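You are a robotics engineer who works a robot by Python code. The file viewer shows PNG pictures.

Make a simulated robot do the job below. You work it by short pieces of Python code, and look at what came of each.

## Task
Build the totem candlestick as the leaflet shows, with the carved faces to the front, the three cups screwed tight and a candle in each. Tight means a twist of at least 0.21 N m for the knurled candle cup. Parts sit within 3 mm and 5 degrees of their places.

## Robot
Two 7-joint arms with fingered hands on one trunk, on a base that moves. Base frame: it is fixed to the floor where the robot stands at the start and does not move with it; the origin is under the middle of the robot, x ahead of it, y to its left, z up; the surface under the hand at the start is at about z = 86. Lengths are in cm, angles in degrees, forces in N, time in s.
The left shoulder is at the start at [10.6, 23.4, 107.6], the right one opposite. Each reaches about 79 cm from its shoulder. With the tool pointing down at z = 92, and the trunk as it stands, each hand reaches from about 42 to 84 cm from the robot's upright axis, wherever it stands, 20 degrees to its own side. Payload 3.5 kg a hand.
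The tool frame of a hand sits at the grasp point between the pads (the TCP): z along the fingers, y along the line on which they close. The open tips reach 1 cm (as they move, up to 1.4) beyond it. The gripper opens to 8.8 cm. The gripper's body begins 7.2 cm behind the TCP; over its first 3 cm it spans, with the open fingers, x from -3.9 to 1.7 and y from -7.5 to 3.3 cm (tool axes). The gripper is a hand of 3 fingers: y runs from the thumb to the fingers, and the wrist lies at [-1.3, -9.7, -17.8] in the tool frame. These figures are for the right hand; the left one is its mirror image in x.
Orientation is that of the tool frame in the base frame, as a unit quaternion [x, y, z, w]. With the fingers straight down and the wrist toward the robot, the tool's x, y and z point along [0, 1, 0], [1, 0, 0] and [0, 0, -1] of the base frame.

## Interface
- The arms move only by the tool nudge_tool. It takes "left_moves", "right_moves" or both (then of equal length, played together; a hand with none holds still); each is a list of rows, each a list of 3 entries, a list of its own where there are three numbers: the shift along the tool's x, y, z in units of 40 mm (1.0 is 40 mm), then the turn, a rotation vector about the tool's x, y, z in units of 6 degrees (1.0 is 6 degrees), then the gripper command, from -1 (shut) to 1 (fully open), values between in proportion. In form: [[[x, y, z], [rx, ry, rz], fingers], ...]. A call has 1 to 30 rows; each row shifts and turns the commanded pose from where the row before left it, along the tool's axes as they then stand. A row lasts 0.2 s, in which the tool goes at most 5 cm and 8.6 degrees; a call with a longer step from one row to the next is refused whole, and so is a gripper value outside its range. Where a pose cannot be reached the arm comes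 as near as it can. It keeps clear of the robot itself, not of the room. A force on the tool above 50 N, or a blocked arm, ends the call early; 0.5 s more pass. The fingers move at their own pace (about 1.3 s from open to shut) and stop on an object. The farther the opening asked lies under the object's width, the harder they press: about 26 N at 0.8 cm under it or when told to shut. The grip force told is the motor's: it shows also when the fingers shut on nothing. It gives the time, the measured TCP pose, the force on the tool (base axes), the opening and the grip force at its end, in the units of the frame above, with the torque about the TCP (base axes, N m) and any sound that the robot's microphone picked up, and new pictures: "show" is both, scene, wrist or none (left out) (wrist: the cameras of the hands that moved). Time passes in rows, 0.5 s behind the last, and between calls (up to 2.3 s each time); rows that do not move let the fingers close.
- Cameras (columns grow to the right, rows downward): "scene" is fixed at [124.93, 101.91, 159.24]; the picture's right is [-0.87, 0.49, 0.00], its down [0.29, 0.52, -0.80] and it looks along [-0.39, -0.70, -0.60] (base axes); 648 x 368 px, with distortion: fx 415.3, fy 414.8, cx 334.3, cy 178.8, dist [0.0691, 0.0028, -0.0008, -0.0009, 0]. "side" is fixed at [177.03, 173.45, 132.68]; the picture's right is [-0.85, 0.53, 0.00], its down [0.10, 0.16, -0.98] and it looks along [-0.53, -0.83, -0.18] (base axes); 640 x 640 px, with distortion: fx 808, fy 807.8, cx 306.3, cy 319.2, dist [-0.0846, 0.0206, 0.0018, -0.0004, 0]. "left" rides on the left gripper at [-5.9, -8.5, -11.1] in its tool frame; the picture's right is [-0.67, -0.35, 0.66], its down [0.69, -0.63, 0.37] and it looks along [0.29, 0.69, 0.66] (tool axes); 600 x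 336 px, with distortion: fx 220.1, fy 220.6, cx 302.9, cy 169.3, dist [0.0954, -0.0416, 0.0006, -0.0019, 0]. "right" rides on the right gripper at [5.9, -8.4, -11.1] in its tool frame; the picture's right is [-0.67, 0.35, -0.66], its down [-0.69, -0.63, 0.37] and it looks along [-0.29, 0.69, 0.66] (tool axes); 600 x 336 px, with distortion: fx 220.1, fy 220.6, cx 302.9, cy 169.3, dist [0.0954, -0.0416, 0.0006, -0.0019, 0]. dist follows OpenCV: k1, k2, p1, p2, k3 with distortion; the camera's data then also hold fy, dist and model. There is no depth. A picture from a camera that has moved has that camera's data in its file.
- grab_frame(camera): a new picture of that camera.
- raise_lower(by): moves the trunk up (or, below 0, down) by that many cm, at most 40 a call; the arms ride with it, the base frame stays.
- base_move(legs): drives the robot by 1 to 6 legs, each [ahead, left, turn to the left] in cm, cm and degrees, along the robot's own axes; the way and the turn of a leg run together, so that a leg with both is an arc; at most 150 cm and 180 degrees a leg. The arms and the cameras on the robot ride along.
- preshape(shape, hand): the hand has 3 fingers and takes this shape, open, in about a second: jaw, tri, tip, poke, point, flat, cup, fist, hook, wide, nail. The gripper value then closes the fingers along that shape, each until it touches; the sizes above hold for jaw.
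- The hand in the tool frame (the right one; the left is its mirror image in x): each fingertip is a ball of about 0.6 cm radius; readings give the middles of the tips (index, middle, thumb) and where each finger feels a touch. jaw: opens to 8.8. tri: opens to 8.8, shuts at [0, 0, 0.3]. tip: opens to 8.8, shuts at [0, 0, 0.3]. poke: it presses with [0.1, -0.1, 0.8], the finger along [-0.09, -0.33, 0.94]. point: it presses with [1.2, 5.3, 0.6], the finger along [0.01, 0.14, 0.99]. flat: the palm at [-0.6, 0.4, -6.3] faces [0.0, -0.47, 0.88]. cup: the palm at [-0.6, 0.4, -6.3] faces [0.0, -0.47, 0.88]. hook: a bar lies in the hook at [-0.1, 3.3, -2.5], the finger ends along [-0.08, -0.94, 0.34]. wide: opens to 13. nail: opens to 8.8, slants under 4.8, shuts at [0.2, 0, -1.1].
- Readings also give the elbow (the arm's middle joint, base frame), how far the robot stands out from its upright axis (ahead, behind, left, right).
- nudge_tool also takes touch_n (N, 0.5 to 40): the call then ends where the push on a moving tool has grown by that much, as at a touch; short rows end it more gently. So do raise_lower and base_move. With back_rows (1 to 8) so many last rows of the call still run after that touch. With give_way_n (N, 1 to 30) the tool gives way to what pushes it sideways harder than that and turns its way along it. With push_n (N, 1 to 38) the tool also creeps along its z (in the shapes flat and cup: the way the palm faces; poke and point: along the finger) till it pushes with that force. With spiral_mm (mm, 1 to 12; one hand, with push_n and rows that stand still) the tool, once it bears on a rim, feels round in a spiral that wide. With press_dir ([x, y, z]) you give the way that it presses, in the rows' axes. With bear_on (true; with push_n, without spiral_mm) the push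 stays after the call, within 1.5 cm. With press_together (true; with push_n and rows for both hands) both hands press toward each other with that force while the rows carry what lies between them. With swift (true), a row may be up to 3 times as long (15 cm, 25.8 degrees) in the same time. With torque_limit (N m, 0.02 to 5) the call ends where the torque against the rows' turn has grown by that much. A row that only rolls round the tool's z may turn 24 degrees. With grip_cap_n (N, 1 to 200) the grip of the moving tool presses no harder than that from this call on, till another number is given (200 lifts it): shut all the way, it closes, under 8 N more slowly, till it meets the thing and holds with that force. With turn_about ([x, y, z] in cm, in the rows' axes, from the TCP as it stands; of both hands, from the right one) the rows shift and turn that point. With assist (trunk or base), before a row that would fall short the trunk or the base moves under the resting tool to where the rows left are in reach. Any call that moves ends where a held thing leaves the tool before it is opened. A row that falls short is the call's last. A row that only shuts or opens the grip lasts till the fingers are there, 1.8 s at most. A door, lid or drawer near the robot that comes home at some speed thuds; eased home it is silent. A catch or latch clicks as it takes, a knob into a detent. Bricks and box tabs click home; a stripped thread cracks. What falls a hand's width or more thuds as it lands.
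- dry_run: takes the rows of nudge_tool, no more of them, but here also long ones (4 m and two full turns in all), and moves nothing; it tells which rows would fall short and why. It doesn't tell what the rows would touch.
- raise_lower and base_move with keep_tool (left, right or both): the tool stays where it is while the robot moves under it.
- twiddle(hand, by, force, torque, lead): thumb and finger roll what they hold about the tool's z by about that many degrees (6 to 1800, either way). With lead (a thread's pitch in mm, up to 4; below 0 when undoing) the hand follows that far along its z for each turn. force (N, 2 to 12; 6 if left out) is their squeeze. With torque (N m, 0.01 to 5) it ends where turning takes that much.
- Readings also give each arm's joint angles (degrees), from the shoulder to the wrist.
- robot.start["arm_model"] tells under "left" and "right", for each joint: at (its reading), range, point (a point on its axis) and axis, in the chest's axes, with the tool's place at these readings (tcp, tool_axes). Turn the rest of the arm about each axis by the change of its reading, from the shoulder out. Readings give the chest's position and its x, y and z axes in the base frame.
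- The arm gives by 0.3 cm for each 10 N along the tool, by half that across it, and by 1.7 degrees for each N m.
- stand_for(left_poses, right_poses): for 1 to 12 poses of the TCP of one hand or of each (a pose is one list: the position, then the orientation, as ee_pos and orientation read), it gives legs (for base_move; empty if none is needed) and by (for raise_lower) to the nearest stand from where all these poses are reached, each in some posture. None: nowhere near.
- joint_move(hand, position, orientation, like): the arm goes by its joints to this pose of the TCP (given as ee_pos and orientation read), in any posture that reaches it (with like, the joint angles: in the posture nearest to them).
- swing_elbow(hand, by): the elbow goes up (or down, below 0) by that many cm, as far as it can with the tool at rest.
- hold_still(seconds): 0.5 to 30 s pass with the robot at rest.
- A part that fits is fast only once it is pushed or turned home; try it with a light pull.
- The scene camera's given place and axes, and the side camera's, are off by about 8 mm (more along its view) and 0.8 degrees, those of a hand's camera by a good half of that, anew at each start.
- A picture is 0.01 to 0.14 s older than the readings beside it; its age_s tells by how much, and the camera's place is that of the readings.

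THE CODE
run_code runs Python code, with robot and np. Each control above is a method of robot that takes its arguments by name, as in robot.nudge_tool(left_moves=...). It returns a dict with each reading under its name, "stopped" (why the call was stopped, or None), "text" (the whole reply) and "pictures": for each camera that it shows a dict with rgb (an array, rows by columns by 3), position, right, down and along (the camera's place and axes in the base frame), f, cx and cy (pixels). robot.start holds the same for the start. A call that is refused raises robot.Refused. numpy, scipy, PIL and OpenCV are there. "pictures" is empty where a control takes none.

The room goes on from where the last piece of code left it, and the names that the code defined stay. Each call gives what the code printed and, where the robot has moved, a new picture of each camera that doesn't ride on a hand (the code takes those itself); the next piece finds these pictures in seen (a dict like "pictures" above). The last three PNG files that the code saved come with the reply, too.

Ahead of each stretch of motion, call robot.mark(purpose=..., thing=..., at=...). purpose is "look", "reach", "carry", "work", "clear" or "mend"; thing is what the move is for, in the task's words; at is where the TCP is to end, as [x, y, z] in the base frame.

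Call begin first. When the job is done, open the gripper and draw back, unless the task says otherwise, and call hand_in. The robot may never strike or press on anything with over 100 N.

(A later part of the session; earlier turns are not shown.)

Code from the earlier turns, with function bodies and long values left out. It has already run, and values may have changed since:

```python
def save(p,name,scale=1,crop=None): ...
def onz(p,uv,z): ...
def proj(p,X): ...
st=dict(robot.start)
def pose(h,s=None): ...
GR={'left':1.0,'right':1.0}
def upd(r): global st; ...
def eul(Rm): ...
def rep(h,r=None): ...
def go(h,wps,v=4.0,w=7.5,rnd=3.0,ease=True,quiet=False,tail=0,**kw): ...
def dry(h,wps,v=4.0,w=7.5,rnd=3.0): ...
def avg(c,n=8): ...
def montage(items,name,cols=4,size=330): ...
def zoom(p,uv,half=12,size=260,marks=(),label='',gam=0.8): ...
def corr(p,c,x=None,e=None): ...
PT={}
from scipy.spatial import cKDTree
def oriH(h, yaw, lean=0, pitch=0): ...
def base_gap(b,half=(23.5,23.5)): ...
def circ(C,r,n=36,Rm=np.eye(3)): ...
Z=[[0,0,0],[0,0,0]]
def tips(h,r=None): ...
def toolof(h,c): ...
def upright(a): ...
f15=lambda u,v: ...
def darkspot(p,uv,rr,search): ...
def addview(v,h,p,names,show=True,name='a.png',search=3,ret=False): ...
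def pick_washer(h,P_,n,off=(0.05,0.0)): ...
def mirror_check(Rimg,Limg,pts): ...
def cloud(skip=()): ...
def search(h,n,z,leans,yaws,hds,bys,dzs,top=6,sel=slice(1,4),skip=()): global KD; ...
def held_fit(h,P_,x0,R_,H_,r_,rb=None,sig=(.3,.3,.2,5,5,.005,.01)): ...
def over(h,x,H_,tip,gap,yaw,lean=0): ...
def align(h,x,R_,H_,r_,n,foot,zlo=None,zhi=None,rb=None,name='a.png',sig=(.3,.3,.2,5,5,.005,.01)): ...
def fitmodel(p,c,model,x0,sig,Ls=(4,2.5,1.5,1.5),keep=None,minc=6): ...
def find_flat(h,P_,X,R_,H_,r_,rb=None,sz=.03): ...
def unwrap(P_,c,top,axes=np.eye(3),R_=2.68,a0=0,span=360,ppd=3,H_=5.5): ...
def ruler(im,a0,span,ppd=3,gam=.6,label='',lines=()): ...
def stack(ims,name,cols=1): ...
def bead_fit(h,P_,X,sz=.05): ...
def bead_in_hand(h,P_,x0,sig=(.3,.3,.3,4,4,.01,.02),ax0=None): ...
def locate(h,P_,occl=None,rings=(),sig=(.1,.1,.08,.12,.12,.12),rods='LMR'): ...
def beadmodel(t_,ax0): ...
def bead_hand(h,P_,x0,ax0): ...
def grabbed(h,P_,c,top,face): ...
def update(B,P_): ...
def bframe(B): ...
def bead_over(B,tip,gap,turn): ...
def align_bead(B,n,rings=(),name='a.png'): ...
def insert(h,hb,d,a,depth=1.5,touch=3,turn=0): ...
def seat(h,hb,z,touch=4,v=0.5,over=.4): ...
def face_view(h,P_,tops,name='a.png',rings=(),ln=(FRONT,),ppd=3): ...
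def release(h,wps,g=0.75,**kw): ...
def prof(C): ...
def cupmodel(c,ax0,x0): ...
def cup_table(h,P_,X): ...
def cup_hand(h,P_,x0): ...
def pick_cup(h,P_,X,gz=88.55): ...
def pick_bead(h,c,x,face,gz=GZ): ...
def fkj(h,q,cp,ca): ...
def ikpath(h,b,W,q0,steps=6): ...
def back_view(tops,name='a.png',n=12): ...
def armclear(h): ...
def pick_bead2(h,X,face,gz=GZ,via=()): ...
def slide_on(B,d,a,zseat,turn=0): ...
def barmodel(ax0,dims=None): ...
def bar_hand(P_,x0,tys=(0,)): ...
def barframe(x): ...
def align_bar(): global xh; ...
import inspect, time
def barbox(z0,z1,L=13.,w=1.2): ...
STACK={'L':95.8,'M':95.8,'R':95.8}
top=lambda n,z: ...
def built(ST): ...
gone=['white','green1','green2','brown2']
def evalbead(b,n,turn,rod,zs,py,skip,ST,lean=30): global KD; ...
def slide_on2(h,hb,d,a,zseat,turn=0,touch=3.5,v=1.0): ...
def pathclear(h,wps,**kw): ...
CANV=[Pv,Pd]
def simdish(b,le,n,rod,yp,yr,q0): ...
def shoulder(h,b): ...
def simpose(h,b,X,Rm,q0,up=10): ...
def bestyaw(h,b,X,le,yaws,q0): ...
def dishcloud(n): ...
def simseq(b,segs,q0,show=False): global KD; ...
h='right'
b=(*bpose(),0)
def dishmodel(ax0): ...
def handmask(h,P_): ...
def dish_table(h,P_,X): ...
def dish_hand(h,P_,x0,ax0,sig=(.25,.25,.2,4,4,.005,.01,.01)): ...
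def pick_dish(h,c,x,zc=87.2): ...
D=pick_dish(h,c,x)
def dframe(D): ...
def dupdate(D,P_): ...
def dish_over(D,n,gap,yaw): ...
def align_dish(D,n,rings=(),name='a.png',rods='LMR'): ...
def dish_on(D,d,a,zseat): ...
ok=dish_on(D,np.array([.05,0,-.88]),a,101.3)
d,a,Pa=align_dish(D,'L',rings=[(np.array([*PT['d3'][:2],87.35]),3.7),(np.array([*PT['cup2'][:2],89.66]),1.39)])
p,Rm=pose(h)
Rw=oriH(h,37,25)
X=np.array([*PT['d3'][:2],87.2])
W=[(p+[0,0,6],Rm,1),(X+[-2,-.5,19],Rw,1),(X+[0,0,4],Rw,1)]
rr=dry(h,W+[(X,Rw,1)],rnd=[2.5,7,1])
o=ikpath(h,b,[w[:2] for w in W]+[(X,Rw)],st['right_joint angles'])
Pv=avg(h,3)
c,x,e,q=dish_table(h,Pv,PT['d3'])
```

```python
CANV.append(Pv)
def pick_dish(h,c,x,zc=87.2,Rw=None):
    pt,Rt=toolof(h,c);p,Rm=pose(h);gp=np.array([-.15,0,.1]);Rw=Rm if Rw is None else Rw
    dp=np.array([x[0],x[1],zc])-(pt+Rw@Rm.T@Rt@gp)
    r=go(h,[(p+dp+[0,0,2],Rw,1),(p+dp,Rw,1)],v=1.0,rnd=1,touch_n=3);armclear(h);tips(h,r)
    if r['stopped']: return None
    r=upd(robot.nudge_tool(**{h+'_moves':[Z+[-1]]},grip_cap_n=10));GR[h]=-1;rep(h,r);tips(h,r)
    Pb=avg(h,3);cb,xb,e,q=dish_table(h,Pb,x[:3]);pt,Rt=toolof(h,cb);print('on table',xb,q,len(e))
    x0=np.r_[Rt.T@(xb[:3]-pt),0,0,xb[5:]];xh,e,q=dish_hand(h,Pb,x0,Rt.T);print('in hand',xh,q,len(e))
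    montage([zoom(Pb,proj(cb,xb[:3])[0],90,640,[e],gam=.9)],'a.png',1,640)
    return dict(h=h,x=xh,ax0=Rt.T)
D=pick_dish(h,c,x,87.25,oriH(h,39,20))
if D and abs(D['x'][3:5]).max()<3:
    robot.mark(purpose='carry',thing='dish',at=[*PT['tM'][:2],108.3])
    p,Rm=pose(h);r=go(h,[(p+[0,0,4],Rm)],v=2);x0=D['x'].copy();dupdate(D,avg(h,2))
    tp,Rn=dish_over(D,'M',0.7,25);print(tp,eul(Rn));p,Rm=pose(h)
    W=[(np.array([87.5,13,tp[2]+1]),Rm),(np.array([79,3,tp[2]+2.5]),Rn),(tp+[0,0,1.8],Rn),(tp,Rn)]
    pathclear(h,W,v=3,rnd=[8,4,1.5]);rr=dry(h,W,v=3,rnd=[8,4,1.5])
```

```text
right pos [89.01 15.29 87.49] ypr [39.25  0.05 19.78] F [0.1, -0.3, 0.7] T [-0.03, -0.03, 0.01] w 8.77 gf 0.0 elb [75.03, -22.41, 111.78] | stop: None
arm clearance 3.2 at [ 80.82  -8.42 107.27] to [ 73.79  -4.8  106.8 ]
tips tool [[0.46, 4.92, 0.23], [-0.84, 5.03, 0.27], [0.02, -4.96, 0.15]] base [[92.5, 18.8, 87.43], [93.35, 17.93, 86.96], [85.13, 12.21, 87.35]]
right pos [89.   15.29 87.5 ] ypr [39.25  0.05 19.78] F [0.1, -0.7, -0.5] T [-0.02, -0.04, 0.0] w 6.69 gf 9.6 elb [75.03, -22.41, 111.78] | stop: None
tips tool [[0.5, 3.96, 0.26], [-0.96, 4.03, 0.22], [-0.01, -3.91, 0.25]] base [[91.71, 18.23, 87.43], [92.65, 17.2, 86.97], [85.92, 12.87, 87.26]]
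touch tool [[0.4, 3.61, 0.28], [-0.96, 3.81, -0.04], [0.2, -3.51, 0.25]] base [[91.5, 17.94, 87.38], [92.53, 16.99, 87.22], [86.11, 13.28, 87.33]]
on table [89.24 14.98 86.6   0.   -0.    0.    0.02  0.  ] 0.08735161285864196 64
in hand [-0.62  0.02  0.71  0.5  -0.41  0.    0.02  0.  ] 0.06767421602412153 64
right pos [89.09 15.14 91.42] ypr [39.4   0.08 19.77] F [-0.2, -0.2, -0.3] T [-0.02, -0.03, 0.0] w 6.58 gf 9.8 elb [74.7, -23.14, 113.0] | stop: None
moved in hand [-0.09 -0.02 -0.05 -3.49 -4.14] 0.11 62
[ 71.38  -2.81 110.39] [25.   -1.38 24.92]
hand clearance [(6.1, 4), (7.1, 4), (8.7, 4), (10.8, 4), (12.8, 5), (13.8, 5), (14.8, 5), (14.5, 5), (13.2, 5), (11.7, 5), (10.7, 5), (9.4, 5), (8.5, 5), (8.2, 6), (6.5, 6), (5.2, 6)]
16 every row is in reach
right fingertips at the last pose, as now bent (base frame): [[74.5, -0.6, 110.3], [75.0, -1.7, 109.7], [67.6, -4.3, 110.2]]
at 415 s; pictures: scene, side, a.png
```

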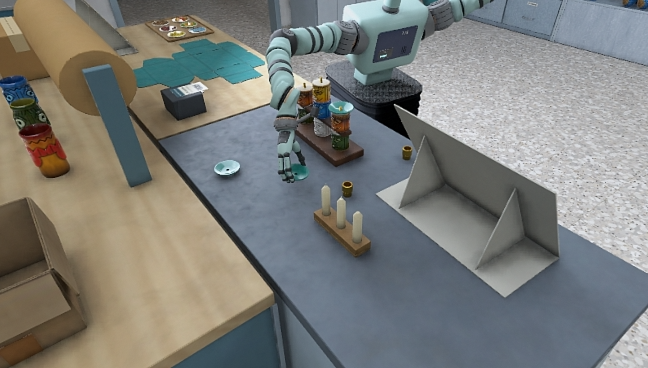

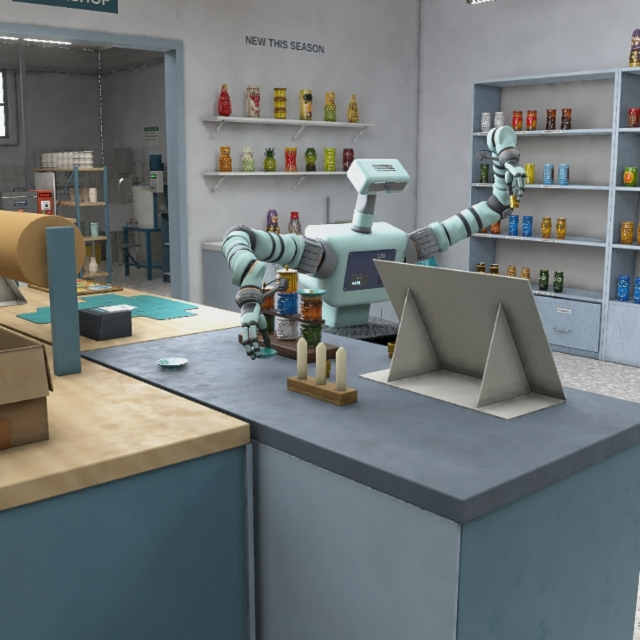

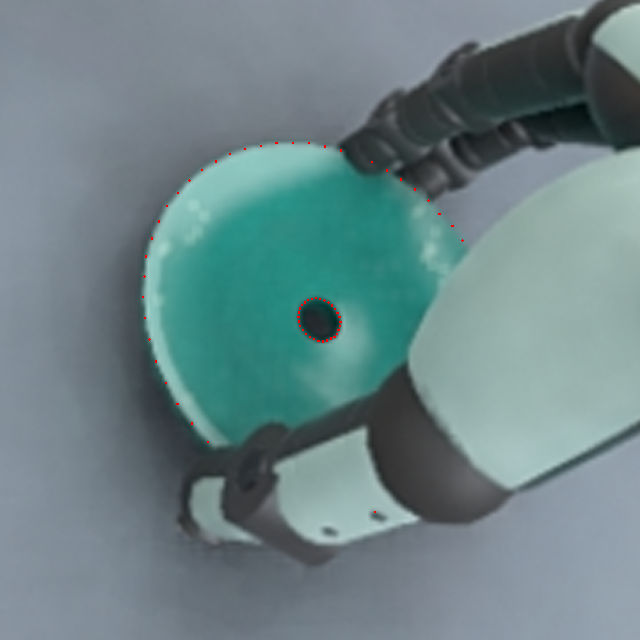

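```python
x0=D['x'].copy();dupdate(D,avg(h,3));tips(h,r)
assert np.abs(D['x'][3:5]-x0[3:5]).max()<1.0
r=go(h,W,v=3,rnd=[8,4,1.5],tail=1);armclear(h);tips(h,r)
d,a,Pa=align_dish(D,'M',rings=[(top('L',102.7),3.7)],rods='MR')
```

```text
moved in hand [ 0.   -0.   -0.   -0.01 -0.01] 0.11 62
tips tool [[0.5, 3.96, 0.26], [-0.91, 3.92, 0.26], [-0.01, -3.91, 0.25]] base [[91.8, 18.09, 91.35], [92.61, 17.04, 90.87], [86.02, 12.72, 91.18]]
touch tool [[0.38, 3.53, 0.26], [-0.94, 3.75, -0.21], [-0.01, -3.51, 0.36]] base [[91.53, 17.73, 91.31], [92.59, 16.78, 91.3], [86.31, 13.0, 91.07]]
right pos [ 71.32  -2.78 110.39] ypr [24.75 -1.55 24.67] F [0.1, -0.4, 0.2] T [0.03, 0.0, -0.01] w 6.6 gf 10.4 elb [76.32, -38.96, 114.53] | stop: None
arm clearance 16.9 at [ 67.14 -16.05 125.49] to [ 70.66  -5.81 106.8 ]
tips tool [[0.46, 4.05, 0.3], [-0.91, 3.92, 0.26], [-0.03, -3.77, 0.34]] base [[74.77, -0.59, 110.2], [75.16, -1.8, 109.67], [67.84, -4.26, 110.17]]
touch tool [[0.42, 3.59, 0.34], [-0.97, 3.84, -0.28], [-0.03, -3.36, 0.29]] base [[74.36, -0.8, 110.16], [75.22, -2.08, 110.14], [68.22, -4.1, 110.21]]
moved in hand [-0.    0.05 -0.1  -4.05 -3.72] 0.08 63
locate [-0.11 -0.12  0.    0.02  0.    0.03] q 0.08 27 / 30
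offset [-0.07 -0.18 -0.74] by map [ 0.04 -0.06 -0.74] axis [-0.05  0.09  0.99]
at 418 s; pictures: scene, side, a.png
```

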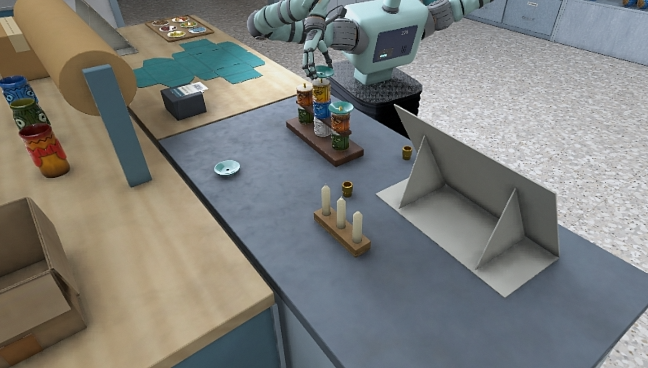

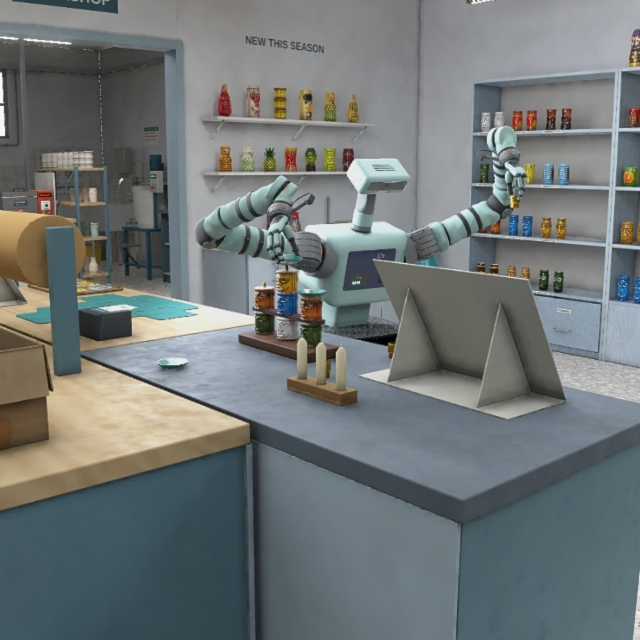

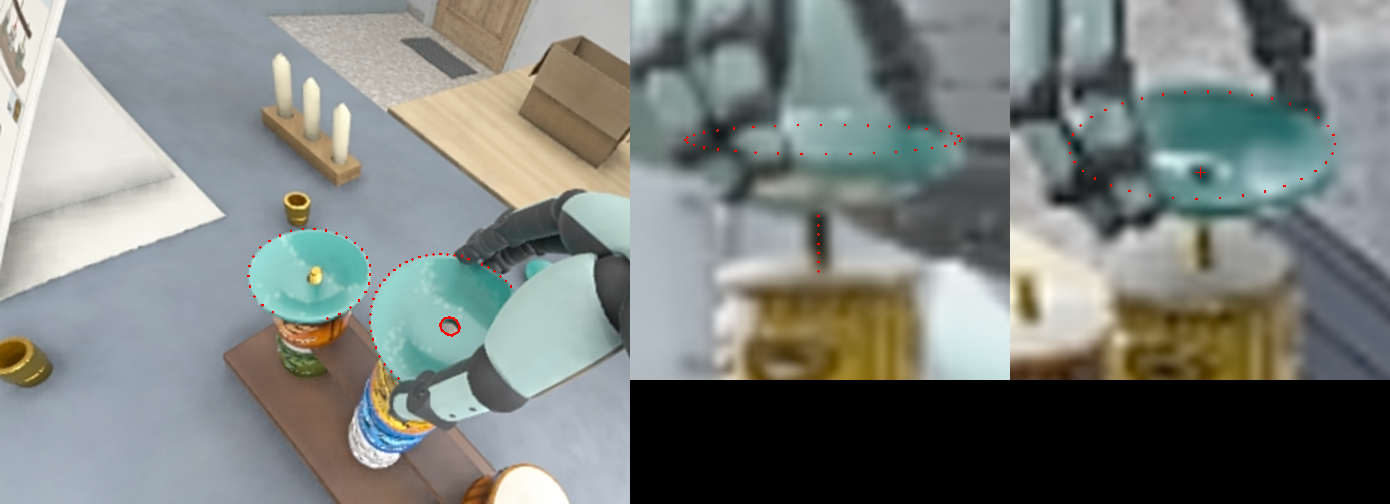

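```python
def dish_on(D,d,a,zseat):
    h=D['h'];hb,A=dframe(D);p,Rm=pose(h);Rn=upright(a)@Rm;tip=p+Rm@hb+d
    r=go(h,[(tip+[0,0,.35]-Rn@hb,Rn)],v=0.5,w=3,quiet=True)
    dupdate(D,avg(h,2));hb,A=dframe(D)
    p,Rm=pose(h);e=tip-(p+Rm@hb);print('left over',e,'axis',Rm@A[:,2])
    dx=np.array([e[0],e[1],0])*(.8 if np.hypot(*e[:2])>.05 else 0);dz=zseat-(p+Rm@hb)[2]
    r=go(h,[(p+dx+[0,0,min(0,e[2]+.2)],Rm),(p+dx+[0,0,dz-.25],Rm)],v=0.3,rnd=0,touch_n=2)
    p,Rm=pose(h);print('bottom',p+Rm@hb);return abs((p+Rm@hb)[2]-zseat)<.35
ok=dish_on(D,np.array([-.03,-.17,-.74]),a,106.8);print(ok)
d,a,Pa=align_dish(D,'M',rings=[(top('L',102.7),3.7)],rods='MR')
```

```text
moved in hand [ 0.01  0.02 -0.01 -1.98 -1.74] 0.07 62
left over [ 0.12 -0.3  -0.37] axis [-0.02  0.04  1.  ]
right pos [ 71.39  -3.22 109.7 ] ypr [24.98 -1.9  30.33] F [-0.1, -1.2, -0.5] T [-0.03, 0.0, -0.02] w 6.58 gf 9.6 elb [75.93, -41.42, 113.18] | stop: stopped in row 4 (right hand): the force on the tool changed by as much as was asked; the commanded pose now lies on the row's line, as far along as the tool got
bottom [ 71.58  -3.52 108.36]
False
moved in hand [ 0.03  0.06 -0.09  2.44 -0.06] 0.1 61
locate [-0.15 -0.1  -0.    0.02  0.02  0.04] q 0.12 26 / 28
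offset [-0.24  0.23 -0.05] by map [-0.1   0.33 -0.05] axis [-0.03  0.    1.  ]
at 421 s; pictures: scene, side, a.png
```

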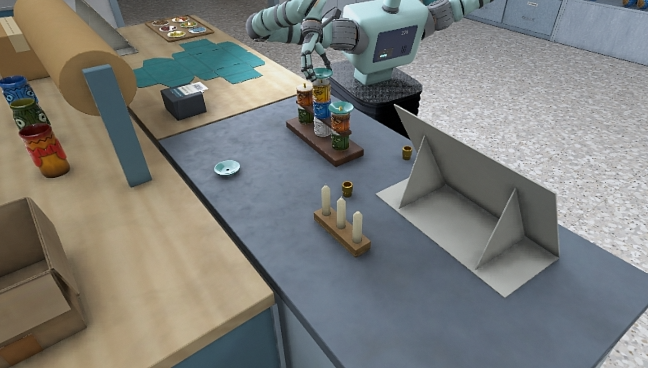

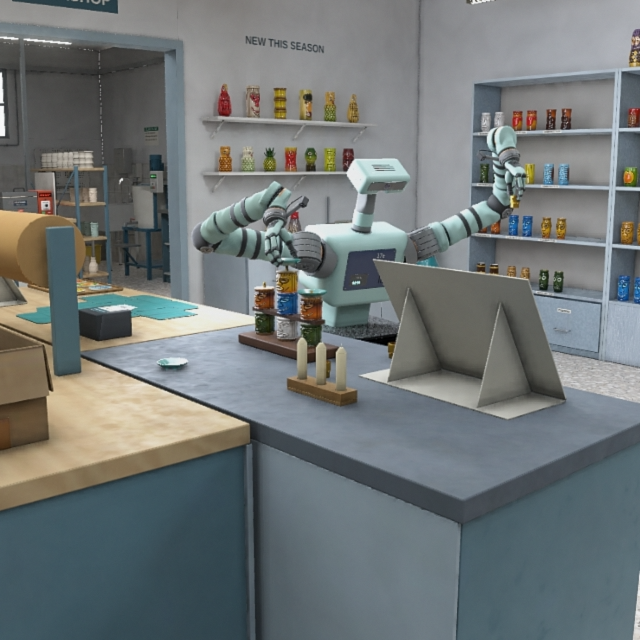

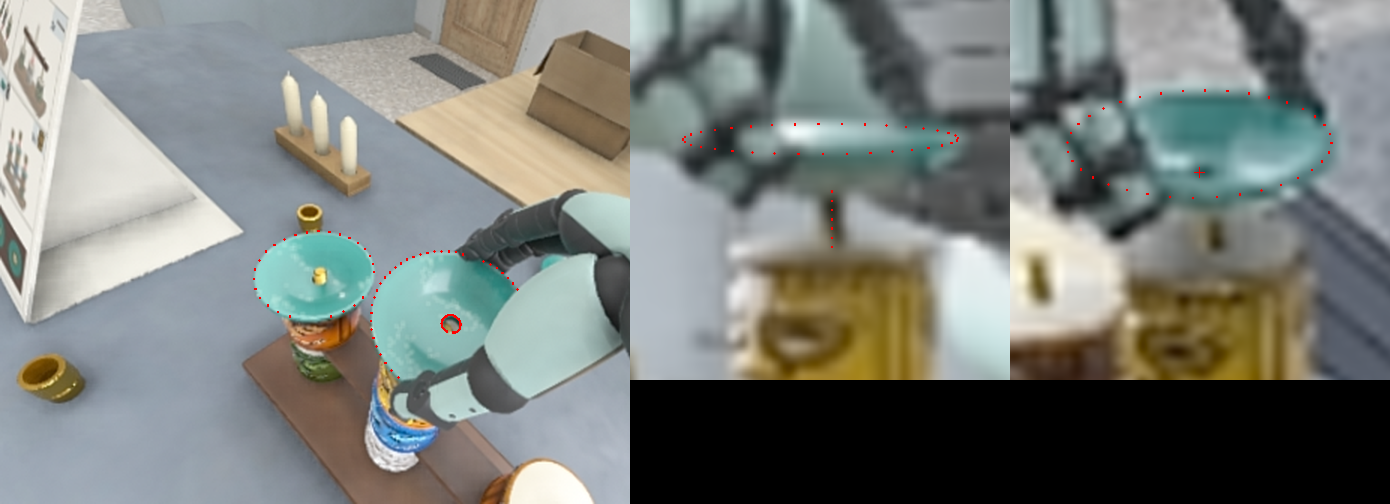

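```python
def nudge_on(D,d,zseat,up=.08):
    h=D['h'];hb,A=dframe(D);p,Rm=pose(h);dx=np.array([d[0],d[1],0]);dz=zseat-(p+Rm@hb)[2]
    r=go(h,[(p+dx+[0,0,up],Rm),(p+dx+[0,0,dz-.25],Rm)],v=0.25,rnd=0,touch_n=2.5)
    p,Rm=pose(h);print('bottom',p+Rm@hb);return abs((p+Rm@hb)[2]-zseat)<.35
ok=nudge_on(D,[-.2,.24],106.8);print(ok)
d,a,Pa=align_dish(D,'M',rings=[(top('L',102.7),3.7)],rods='MR')
```

```text
right pos [ 71.26  -2.87 108.17] ypr [24.98 -1.9  30.33] F [0.1, 0.0, 1.0] T [0.01, -0.01, -0.01] w 6.3 gf 10.0 elb [76.0, -41.51, 113.14] | stop: stopped in row 11 (right hand): the force on the tool changed by as much as was asked; the commanded pose now lies on the row's line, as far along as the tool got
bottom [ 71.51  -3.14 106.92]
True
moved in hand [ 0.07 -0.06 -0.13  0.05  0.76] 0.2 52
locate [-0.13 -0.07  0.06  0.05 -0.01  0.03] q 0.17 27 / 28
offset [ 0.   -0.03  1.39] by map [0.14 0.04 1.33] axis [-0.02 -0.    1.  ]
at 424 s; pictures: scene, side, a.png
```

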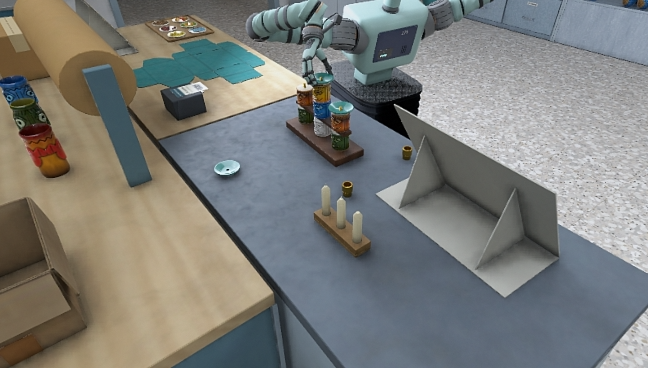

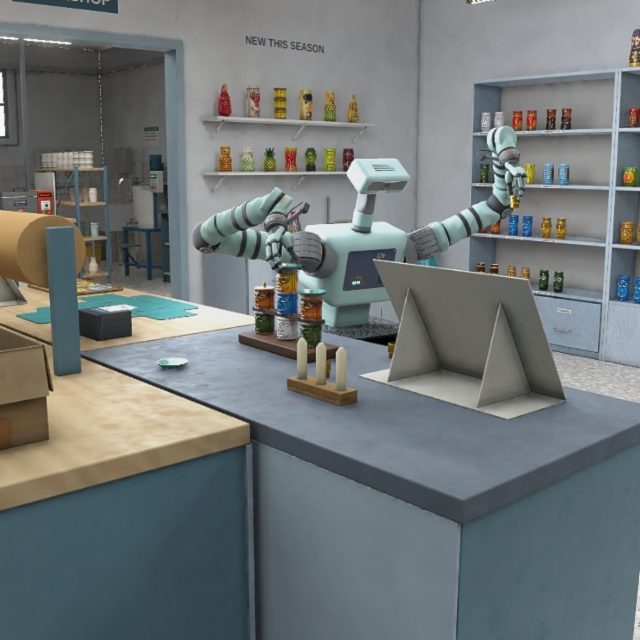

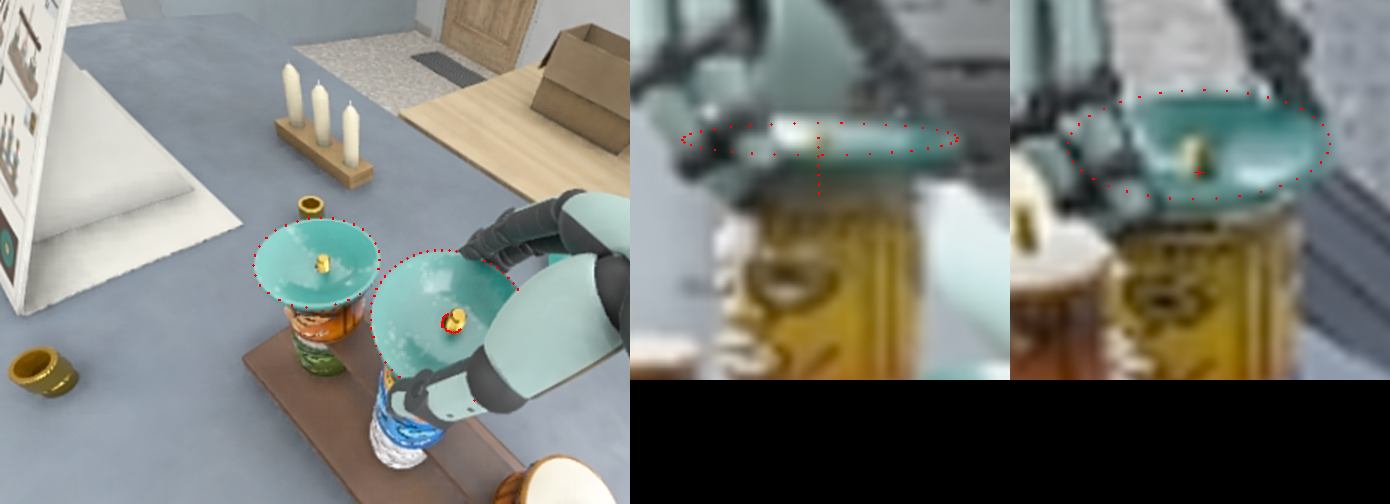

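```python
KD=cKDTree(np.r_[cloud(gone),built(STACK),dishcloud('L'),dishcloud('M')])
p,Rm=pose(h);Rw=oriH(h,15,6);X=np.array([*PT['d1'][:2],87.2])
W=[(p+[0,0,6],Rm,1),(X+[-8,-.5,24],oriH(h,20,14),1),(X+[0,0,10],Rw,1),(X+[0,0,4],Rw,1)]
pathclear(h,W+[(X,Rw,1)],rnd=[2.5,9,4,1]);rr=dry(h,W+[(X,Rw,1)],rnd=[2.5,9,4,1])
o=ikpath(h,b,[w[:2] for w in W]+[(X,Rw)],st['right_joint angles'])
for x in o: print(*x)
assert 'every row is in reach' in rr['text'] and min(x[1] for x in o)>2.5
robot.mark(purpose='clear',thing='dish',at=(p+[0,0,6]).tolist())
r=upd(robot.nudge_tool(right_moves=[Z+[1]]));GR['right']=1
robot.mark(purpose='reach',thing='dish',at=X.tolist())
r=go(h,W,rnd=[2.5,9,4],v=3.5);armclear(h);print(st['right_joint angles'])
Pv=avg(h,3);c,x,e,q=dish_table(h,Pv,PT['d1']);print(x,q,len(e))
assert not r['stopped'] and len(e)>55 and np.linalg.norm(x[:2]-X[:2])<.6
D=pick_dish(h,c,x,87.15)
if D and abs(D['x'][3:5]).max()<3:
    robot.mark(purpose='carry',thing='dish',at=[*PT['tR'][:2],102.8])
    p,Rm=pose(h);r=go(h,[(p+[0,0,4],Rm)],v=2);x0=D['x'].copy();dupdate(D,avg(h,2));tips(h,r)
```

```text
hand clearance [(3.1, 6), (6.8, 6), (8.5, 6), (9.5, 5), (10.5, 5), (12.4, 5), (14.6, 5), (15.0, 4), (15.2, 4), (15.3, 4), (15.9, 4), (16.3, 0), (15.8, 0), (15.7, 0), (16.0, 0)]
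15 every row is in reach
right fingertips at the last pose, as now bent (base frame): [[107.4, -0.8, 86.8], [107.6, -2.2, 86.7], [100.1, -3.2, 86.8]]
0.0 18.1 [ 76. -39. 115.] [ 126.  127.  -76.  120. -131.  108. -121.]
0.0 18.0 [ 76. -34. 116.] [ 117.  118.  -84.   69. -130.   95. -159.]
0.0 12.7 [ 76. -29. 115.] [ 104.  108. -108.   52. -105.   64. -150.]
0.0 10.4 [ 76. -28. 114.] [  97.  106. -113.   55.  -96.   52. -142.]
0.0 8.7 [ 76. -27. 113.] [  91.  103. -116.   55.  -90.   44. -137.]
right pos [103.84  -2.38  90.81] ypr [14.83 -0.29  6.58] F [-0.3, -0.2, -0.3] T [0.01, 0.02, -0.02] w 8.38 gf 0.0 elb [76.45, -29.24, 114.06] | stop: None
arm clearance 10.4 at [ 84.   -20.57 111.72] to [ 74.82 -14.79 101.2 ]
[90.4, 106.6, -105.5, 56.3, -97.2, 52.5, -141.0]
[103.91  -2.35  86.56  -0.    -0.     0.     0.02  -0.  ] 0.09253315397086327 75
right pos [103.98  -2.19  87.38] ypr [14.98 -0.09  6.15] F [1.2, -0.9, 0.4] T [0.03, -0.04, 0.02] w 8.38 gf 0.0 elb [76.16, -27.9, 113.32] | stop: None
arm clearance 8.8 at [ 84.05 -19.79 109.73] to [ 74.82 -14.79 101.2 ]
tips tool [[0.52, 4.91, 0.2], [-0.82, 4.99, 0.31], [-0.01, -5.01, 0.06]] base [[108.58, -0.4, 87.23], [109.0, -1.66, 86.98], [99.14, -3.49, 87.33]]
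right pos [103.94  -2.2   87.36] ypr [14.98 -0.09  6.15] F [1.0, 1.0, -0.4] T [-0.03, -0.03, 0.0] w 7.12 gf 0.1 elb [76.16, -27.9, 113.32] | stop: None
tips tool [[0.54, 3.86, 0.43], [-0.96, 3.71, 0.25], [0.02, -4.74, 0.22]] base [[107.52, -0.64, 86.98], [107.76, -2.14, 87.0], [99.35, -3.38, 87.15]]
on table [103.44  -2.61  86.52   0.     0.    -0.     0.02   0.01] 0.11284151254936763 68
in hand [-0.32 -0.62  0.79  0.09  0.27 -0.    0.02  0.01] 0.08439108964948208 67
right pos [103.94  -2.19  91.44] ypr [14.98 -0.09  6.15] F [-0.3, -0.6, 0.0] T [0.0, 0.0, 0.0] w 4.12 gf 0.1 elb [76.26, -29.19, 114.09] | stop: None
moved in hand [ 0.07  0.07  0.05  1.34 -2.38] 0.39 22
tips tool [[0.5, 2.06, 0.3], [-0.82, 2.22, 0.29], [0.01, -3.45, 0.21]] base [[105.79, -1.15, 91.19], [106.29, -2.37, 91.06], [100.6, -3.05, 91.24]]
at 435 s; pictures: scene, side, a.png
```

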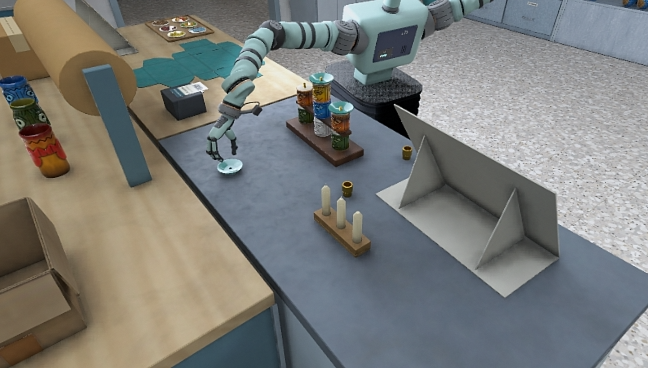

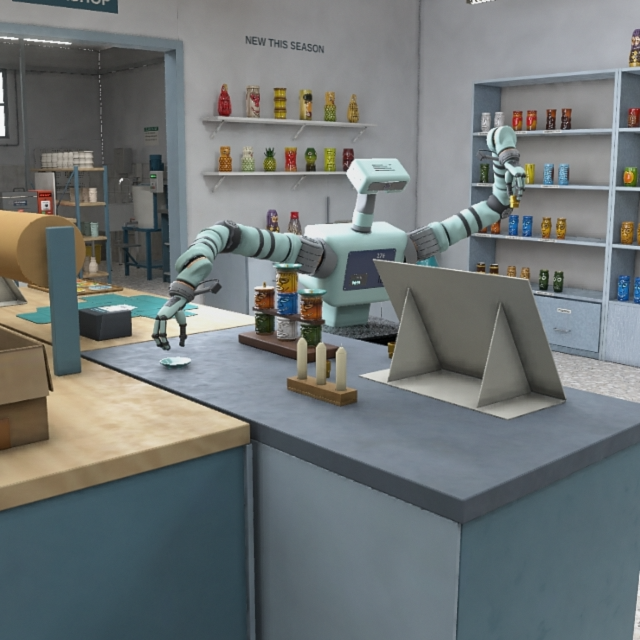

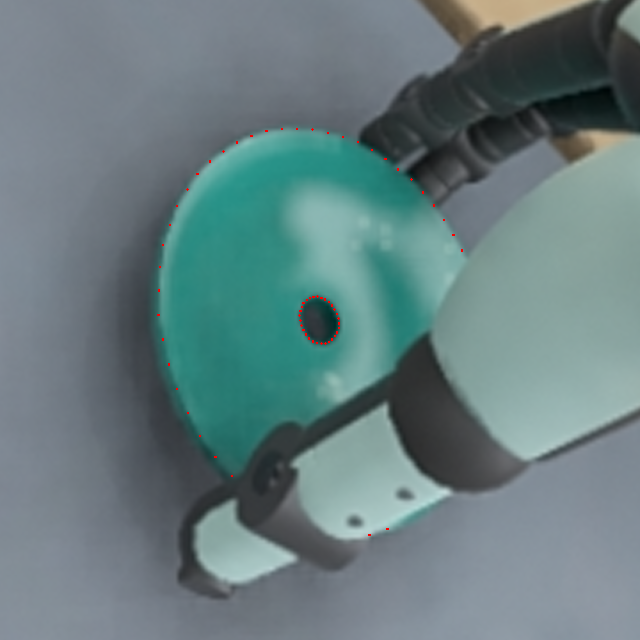

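```python
print(r['text'][:1500])
Pv=avg(h,3);S3=corr(avg('scene',6),'scene')
X0=onz(S3,np.array([230.3,166.5]),87.35);print(X0)
c=corr(Pv,h);save(Pv,'b.png',1.5)
c,x,e,q=dish_table(h,Pv,np.array([X0[0],X0[1],86.5]));print(x,q,len(e))
montage([zoom(Pv,proj(c,x[:3])[0],90,640,[e],gam=.9)],'a.png',1,640)
```

```text
clock: 434.4
left_ee_pos: [-8.0, -1.18, 124.06]
left_orientation: [0.087, 0.996, 0.001, 0.0]
left_wrist_force: [-0.2, 0.3, -1.2]
left_wrist_torque: [0.02, 0.0, 0.03]
left_gripper_width: 2.31
left_gripper_force: 11.9
left_shape: tip
left_fingertips: [[-0.05, 1.59, 0.34], [0.75, -0.15, -4.94], [-0.06, -1.79, 0.12]]
left_touch: [[-0.08, 1.44, 0.25], -, [0.01, -1.42, 0.26]]
left_joint angles: [121.0, 93.5, -47.6, 98.0, 151.9, -132.0, 78.5]
left_elbow: [-24.64, -24.26, 120.51]
right_ee_pos: [103.94, -2.19, 91.44]
right_orientation: [0.608, 0.792, 0.032, -0.043]
right_wrist_force: [-0.3, -0.6, 0.0]
right_wrist_torque: [0.0, 0.0, 0.0]
right_gripper_width: 4.12
right_gripper_force: 0.1
right_shape: jaw
right_fingertips: [[0.5, 2.06, 0.3], [-0.82, 2.22, 0.29], [0.01, -3.45, 0.21]]
right_joint angles: [89.7, 106.3, -103.6, 55.4, -98.3, 53.8, -141.9]
right_elbow: [76.26, -29.19, 114.09]
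right joints allow a turn about the tool's z of: [40.0, -20.0]
trunk travel left (down, up): [-14.8, 30.6]
robot x, y, heading: [23.53, -44.89, 90.1]
stands out: [47.6, 24.4, 55.3, 85.6]
chest position: [23.94, -40.2, 106.54]
chest axes: [[-0.0002, 0.9688, -0.2478], [-1.0, 0.0, 0.0008], [0.0007, 0.2478, 0.9688]]
[103.07  -1.94  87.35]
[102.98  -2.66  86.57  -0.    -0.     0.     0.03   0.  ] 0.07070671006103874 80
at 436 s; pictures: b.png, a.png
```

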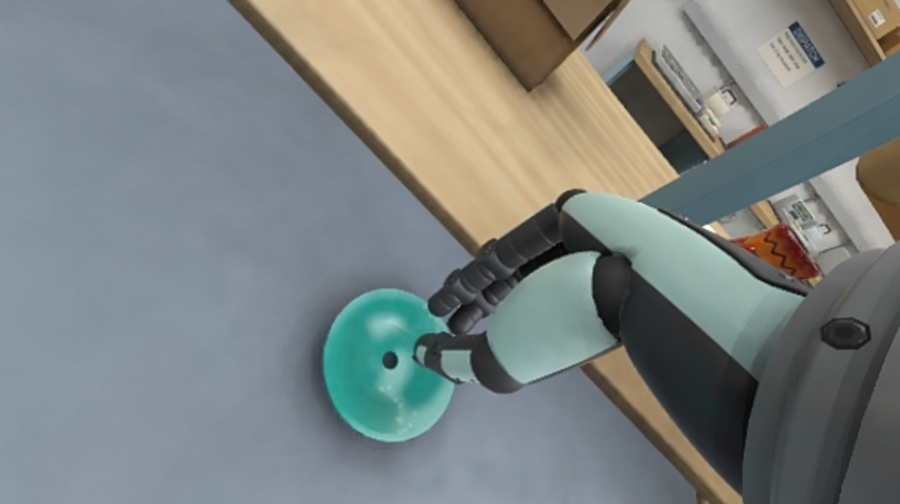

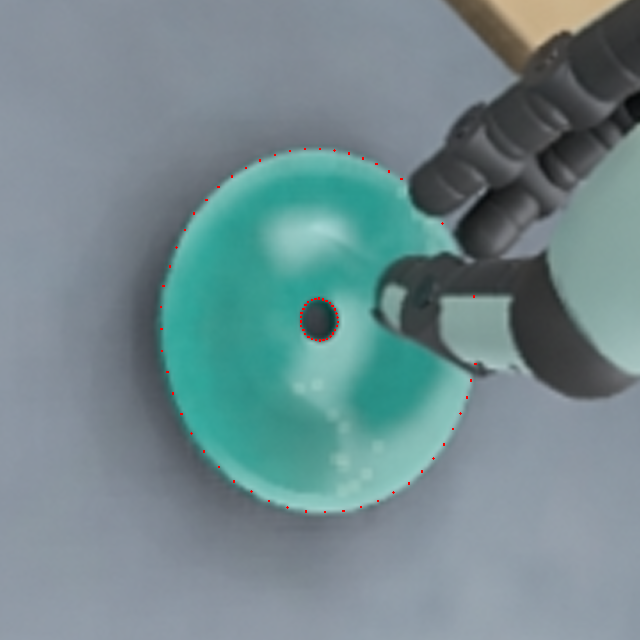

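```python
def shut(h,cap,n=4):
    r=upd(robot.nudge_tool(**{h+'_moves':[Z+[-1]]},grip_cap_n=cap));GR[h]=-1;rep(h,r)
    for i in range(n):
        if st[h+'_gripper_force']>.7*cap: break
        r=upd(robot.hold_still(seconds=0.8));rep(h,r)
    return r
def pick_dish(h,c,x,zc=87.2,Rw=None):
    pt,Rt=toolof(h,c);p,Rm=pose(h);gp=np.array([-.15,0,.1]);Rw=Rm if Rw is None else Rw
    dp=np.array([x[0],x[1],zc])-(pt+Rw@Rm.T@Rt@gp)
    r=go(h,[(p+dp+[0,0,2],Rw,1),(p+dp,Rw,1)],v=1.0,rnd=1,touch_n=3);armclear(h);tips(h,r)
    if r['stopped']: return None
    r=shut(h,10);tips(h,r)
    Pb=avg(h,3);cb,xb,e,q=dish_table(h,Pb,x[:3]);pt,Rt=toolof(h,cb);print('on table',xb,q,len(e))
    x0=np.r_[Rt.T@(xb[:3]-pt),0,0,xb[5:]];xh,e,q=dish_hand(h,Pb,x0,Rt.T);print('in hand',xh,q,len(e))
    montage([zoom(Pb,proj(cb,xb[:3])[0],90,640,[e],gam=.9)],'a.png',1,640)
    return dict(h=h,x=xh,ax0=Rt.T)
robot.mark(purpose='mend',thing='dish',at=[x[0],x[1],87.4])
r=upd(robot.nudge_tool(right_moves=[Z+[1]]));GR[h]=1;rep(h,r)
assert st['right_gripper_width']>8.1
D=pick_dish(h,c,x,87.2)
if D and st['right_gripper_force']>7 and st['right_gripper_width']>6:
    robot.mark(purpose='carry',thing='dish',at=[*PT['tR'][:2],102.8])
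    p,Rm=pose(h);r=go(h,[(p+[0,0,4],Rm)],v=2);x0=D['x'].copy();dupdate(D,avg(h,2));tips(h,r)
```

```text
right pos [103.94  -2.19  91.43] ypr [14.98 -0.09  6.15] F [-0.1, 0.4, -0.1] T [0.0, -0.01, 0.0] w 7.95 gf 0.1 elb [76.26, -29.19, 114.09] | stop: None
Traceback (most recent call last):
  File "code147", line 19, in <module>
    assert st['right_gripper_width']>8.1
           ^^^^^^^^^^^^^^^^^^^^^^^^^^^^^
AssertionError
at 441 s; pictures: scene, side
```

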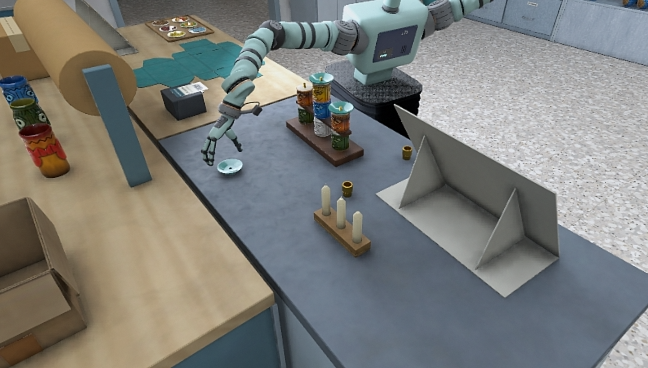

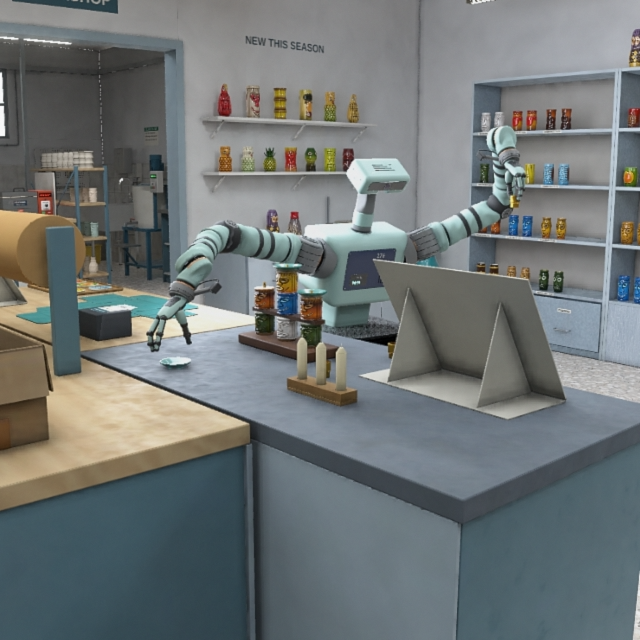

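```python
print(st['right_fingertips'])
p,Rm=pose(h);r=go(h,[(p+[-.9,-.4,-1.5],Rm,1)],v=1.5);tips(h,r)
ft=np.array(st['right_fingertips']);assert min(ft[0,1],ft[1,1])-ft[2,1]>9.4
Pv=avg(h,3);c,x,e,q=dish_table(h,Pv,x[:3]);print(x,q,len(e))
def pick_dish2(h,c,x,zc=87.2):
    pt,Rt=toolof(h,c);p,Rm=pose(h);gp=np.array([-.15,0,.1]);dp=np.array([x[0],x[1],zc])-(pt+Rt@gp);print(dp)
    r=go(h,[(p+dp+[0,0,1.6],Rm,1),(p+dp,Rm,1)],v=1.0,rnd=.5,touch_n=3);tips(h,r)
    if r['stopped']: return None
    r=shut(h,10);tips(h,r)
    Pb=avg(h,3);cb,xb,e,q=dish_table(h,Pb,x[:3]);pt,Rt=toolof(h,cb);print('on table',xb,q,len(e))
    x0=np.r_[Rt.T@(xb[:3]-pt),0,0,xb[5:]];xh,e,q=dish_hand(h,Pb,x0,Rt.T);print('in hand',xh,q,len(e))
    montage([zoom(Pb,proj(cb,xb[:3])[0],90,640,[e],gam=.9)],'a.png',1,640)
    return dict(h=h,x=xh,ax0=Rt.T)
D=pick_dish2(h,c,x,87.2)
if D and st['right_gripper_force']>7 and st['right_gripper_width']>6:
    robot.mark(purpose='carry',thing='dish',at=[*PT['tR'][:2],102.8])
    p,Rm=pose(h);r=go(h,[(p+[0,0,4],Rm)],v=2);x0=D['x'].copy();dupdate(D,avg(h,2));tips(h,r)
```

```text
[[0.52, 5.03, 0.18], [-0.83, 4.98, 0.32], [0.05, -5.03, 0.08]]
right pos [102.88  -2.64  89.95] ypr [14.98 -0.02  6.05] F [-0.6, -0.1, 0.2] T [0.0, -0.03, -0.02] w 7.95 gf 0.1 elb [76.32, -30.11, 114.47] | stop: None
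tips tool [[0.52, 5.03, 0.18], [-0.83, 4.98, 0.32], [0.05, -5.03, 0.08]] base [[107.6, -0.82, 89.82], [107.9, -2.12, 89.54], [98.01, -3.88, 89.88]]
[103.02  -2.58  86.59  -0.     0.     0.     0.02   0.  ] 0.06954733734334181 73
[-0.03  0.04 -2.74]
right pos [103.03  -2.65  87.14] ypr [14.98 -0.09  6.15] F [0.6, 0.3, -0.6] T [-0.01, 0.01, -0.01] w 7.95 gf 0.0 elb [76.49, -29.16, 113.54] | stop: None
tips tool [[0.52, 5.03, 0.18], [-0.83, 4.98, 0.32], [0.05, -5.03, 0.08]] base [[107.75, -0.83, 87.01], [108.04, -2.13, 86.73], [98.16, -3.89, 87.07]]
right pos [103.03  -2.64  87.15] ypr [14.98 -0.09  6.15] F [0.3, 0.8, -0.1] T [0.02, -0.01, 0.02] w 6.41 gf 6.9 elb [76.49, -29.16, 113.54] | stop: None
right pos [103.02  -2.64  87.16] ypr [14.98 -0.09  6.15] F [0.0, 0.3, 0.5] T [-0.02, -0.01, 0.01] w 6.26 gf 9.8 elb [76.49, -29.16, 113.54] | stop: None
tips tool [[0.49, 3.85, 0.37], [-0.86, 3.7, 0.28], [0.05, -3.8, 0.22]] base [[106.6, -1.14, 86.84], [106.81, -2.48, 86.78], [99.33, -3.55, 86.95]]
touch tool [[0.63, 3.6, 0.03], [-0.94, 3.54, -0.2], [0.0, -3.4, 0.01]] base [[106.33, -1.1, 87.19], [106.69, -2.65, 87.25], [99.74, -3.52, 87.16]]
on table [103.15  -2.66  86.88  -0.    -0.     0.01  -0.05   0.01] 0.16249272275258458 56
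in hand [-0.12 -0.03  0.49 -1.98 -1.08  0.01 -0.03  0.01] 0.17268664552584578 65
right pos [103.    -2.62  91.1 ] ypr [14.98 -0.09  6.15] F [0.5, -1.0, 0.1] T [0.03, 0.04, 0.01] w 6.24 gf 10.0 elb [76.43, -30.23, 114.46] | stop: None
moved in hand [-0.01 -0.02 -0.01 -1.35 -0.53] 0.16 58
tips tool [[0.49, 3.85, 0.37], [-0.92, 3.62, 0.29], [0.05, -3.8, 0.22]] base [[106.58, -1.12, 90.78], [106.72, -2.54, 90.71], [99.31, -3.53, 90.89]]
touch tool [[0.61, 3.61, -0.03], [-0.84, 3.54, -0.3], [-0.06, -3.36, 0.07]] base [[106.33, -1.1, 91.19], [106.64, -2.54, 91.3], [99.77, -3.54, 91.03]]
at 449 s; pictures: scene, side, a.png
```

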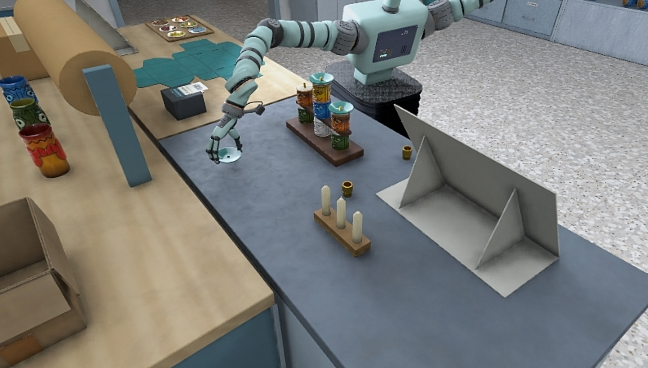

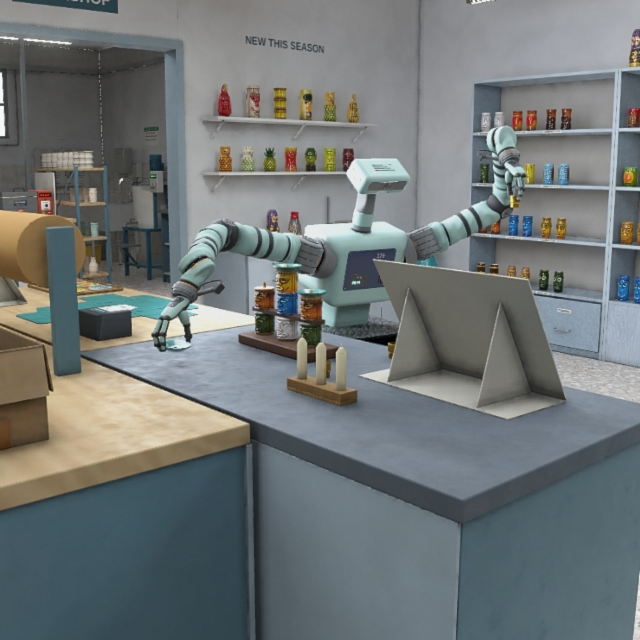

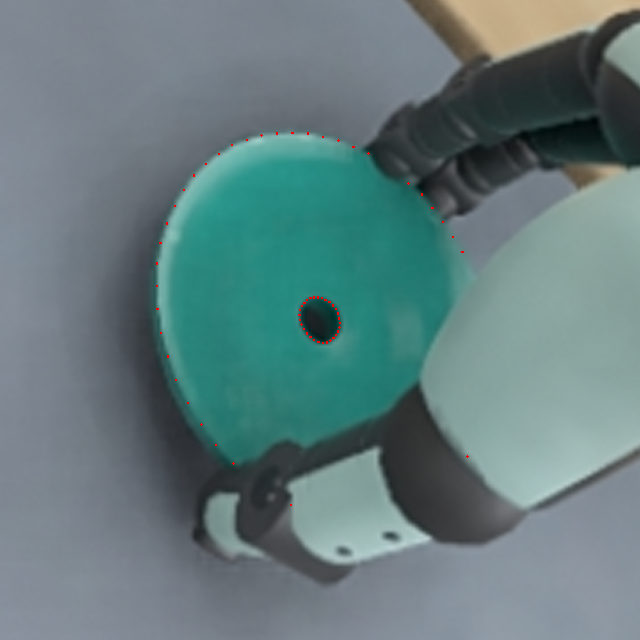

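```python
D['x'][5:]=[0,.02,0];dupdate(D,avg(h,3));print(D['x'])
def cupcloud(n): return np.r_[circ(top(n,(106.8 if n=='M' else 101.3)+4.2),1.4,8)]
KD=cKDTree(np.concatenate([cloud(gone),built(STACK)]+[dishcloud(k) for k in 'LMR']+[cupcloud(k) for k in 'LR']))
qL=st['left_joint angles'];qR=[113.0,70.0,-79.1,103.3,-119.6,64.2,-108.1]
t0=time.time()
for hh,qq in (('left',qL),('right',qR)):
  for n in ('cup2','cup1'):
    out=[]
    for hd in (-40,-20,0,20,40):
      for by in range(-35,46,10):
        bm=max(x for x in np.arange(0,40,.5) if base_gap((x,by,hd))>3)
        for bx in ((bm,) if n=='cup2' else (bm-12,bm)):
          b=(float(bx),by,hd,0)
          r_=bestyaw(hh,b,[*PT[n][:2],88.8],0,range(hd-80,hd+81,20),qq)
          if r_: out.append((min(r_[0][0]*2,r_[0][1]),b,r_))
    out.sort(key=lambda a:-a[0]);print(hh,n,time.time()-t0)
    for a in out[:10]: print('   ',a[1],a[2])
```

```text
moved in hand [-0.   -0.01 -0.   -0.96 -0.24] 0.14 62
[-0.13 -0.06  0.47 -4.29 -1.85 -0.    0.02  0.01]
left cup2 10.166195631027222
    (17.0, -35, -20, 0) ((4.6, 26.0, 51), 40)
    (20.5, -35, 20, 0) ((4.6, 43.0, 56), 40)
    (22.0, -35, 0, 0) ((4.4, 49.0, 49), 40)
    (15.5, -25, -20, 0) ((3.8, 26.0, 45), 40)
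    (21.0, -25, 0, 0) ((3.0, 52.0, 45), 60)
    (19.5, -25, 20, 0) ((3.0, 56.0, 53), 60)
    (14.0, -15, -20, 0) ((2.6, 39.0, 43), 60)
    (18.0, -15, 20, 0) ((2.6, 50.0, 53), 60)
    (16.5, -5, 20, 0) ((2.6, 27.0, 57), 80)
    (12.5, -15, -40, 0) ((2.8, 3.0, 42), 40)
left cup1 28.989991903305054
    (-5.0, 25, -40, 0) ((5.8, 13.0, 29), -20)
    (-6.5, 35, -40, 0) ((5.8, 28.0, 36), -20)
    (-7.5, 45, -40, 0) ((5.8, 48.0, 44), -20)
    (-2.0, 15, -20, 0) ((5.8, 15.0, 30), -20)
    (-3.5, 25, -20, 0) ((5.8, 28.0, 36), -20)
    (-5.0, 35, -20, 0) ((5.8, 48.0, 43), -20)
    (-6.0, 45, -20, 0) ((5.8, 46.0, 51), -20)
    (10.0, -35, 0, 0) ((5.8, 14.0, 42), -20)
    (9.0, -25, 0, 0) ((5.8, 22.0, 35), -20)
    (7.5, -15, 0, 0) ((5.8, 15.0, 30), -20)
right cup2 33.509986877441406
    (12.5, 35, 0, 0) ((3.7, 13.0, 47), 20)
    (11.0, 35, 20, 0) ((3.5, 17.0, 41), 20)
    (6.5, 35, 40, 0) ((4.3, 6.0, 40), 20)
    (8.0, 25, 40, 0) ((2.9, 22.0, 39), 20)
    (14.0, 25, 0, 0) ((2.7, 22.0, 49), 20)
    (15.0, 15, 0, 0) ((2.2, 23.0, 53), 20)
    (12.5, 25, 20, 0) ((1.7, 29.0, 42), 20)
    (11.0, 45, 0, 0) ((1.2, 24.0, 47), 0)
    (15.0, 5, 20, 0) ((1.2, 33.0, 51), 0)
    (14.0, 15, 20, 0) ((1.2, 28.0, 46), 0)
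right cup1 48.3887779712677
    (7.0, 25, -40, 0) ((7.8, 22.0, 48), -20)
    (5.5, 35, -40, 0) ((7.8, 32.0, 46), -20)
    (4.5, 45, -40, 0) ((7.8, 32.0, 46), -20)
    (-2.0, 15, -20, 0) ((7.8, 20.0, 54), -20)
    (10.0, 15, -20, 0) ((7.8, 28.0, 45), -20)
    (-3.5, 25, -20, 0) ((7.8, 33.0, 50), -20)
    (8.5, 25, -20, 0) ((7.8, 26.0, 40), -20)
    (-5.0, 35, -20, 0) ((7.8, 32.0, 48), -20)
    (7.0, 35, -20, 0) ((7.8, 22.0, 37), -20)
    (-6.0, 45, -20, 0) ((7.8, 33.0, 48), -20)
at 449 s; pictures: none, as the robot has not moved
```

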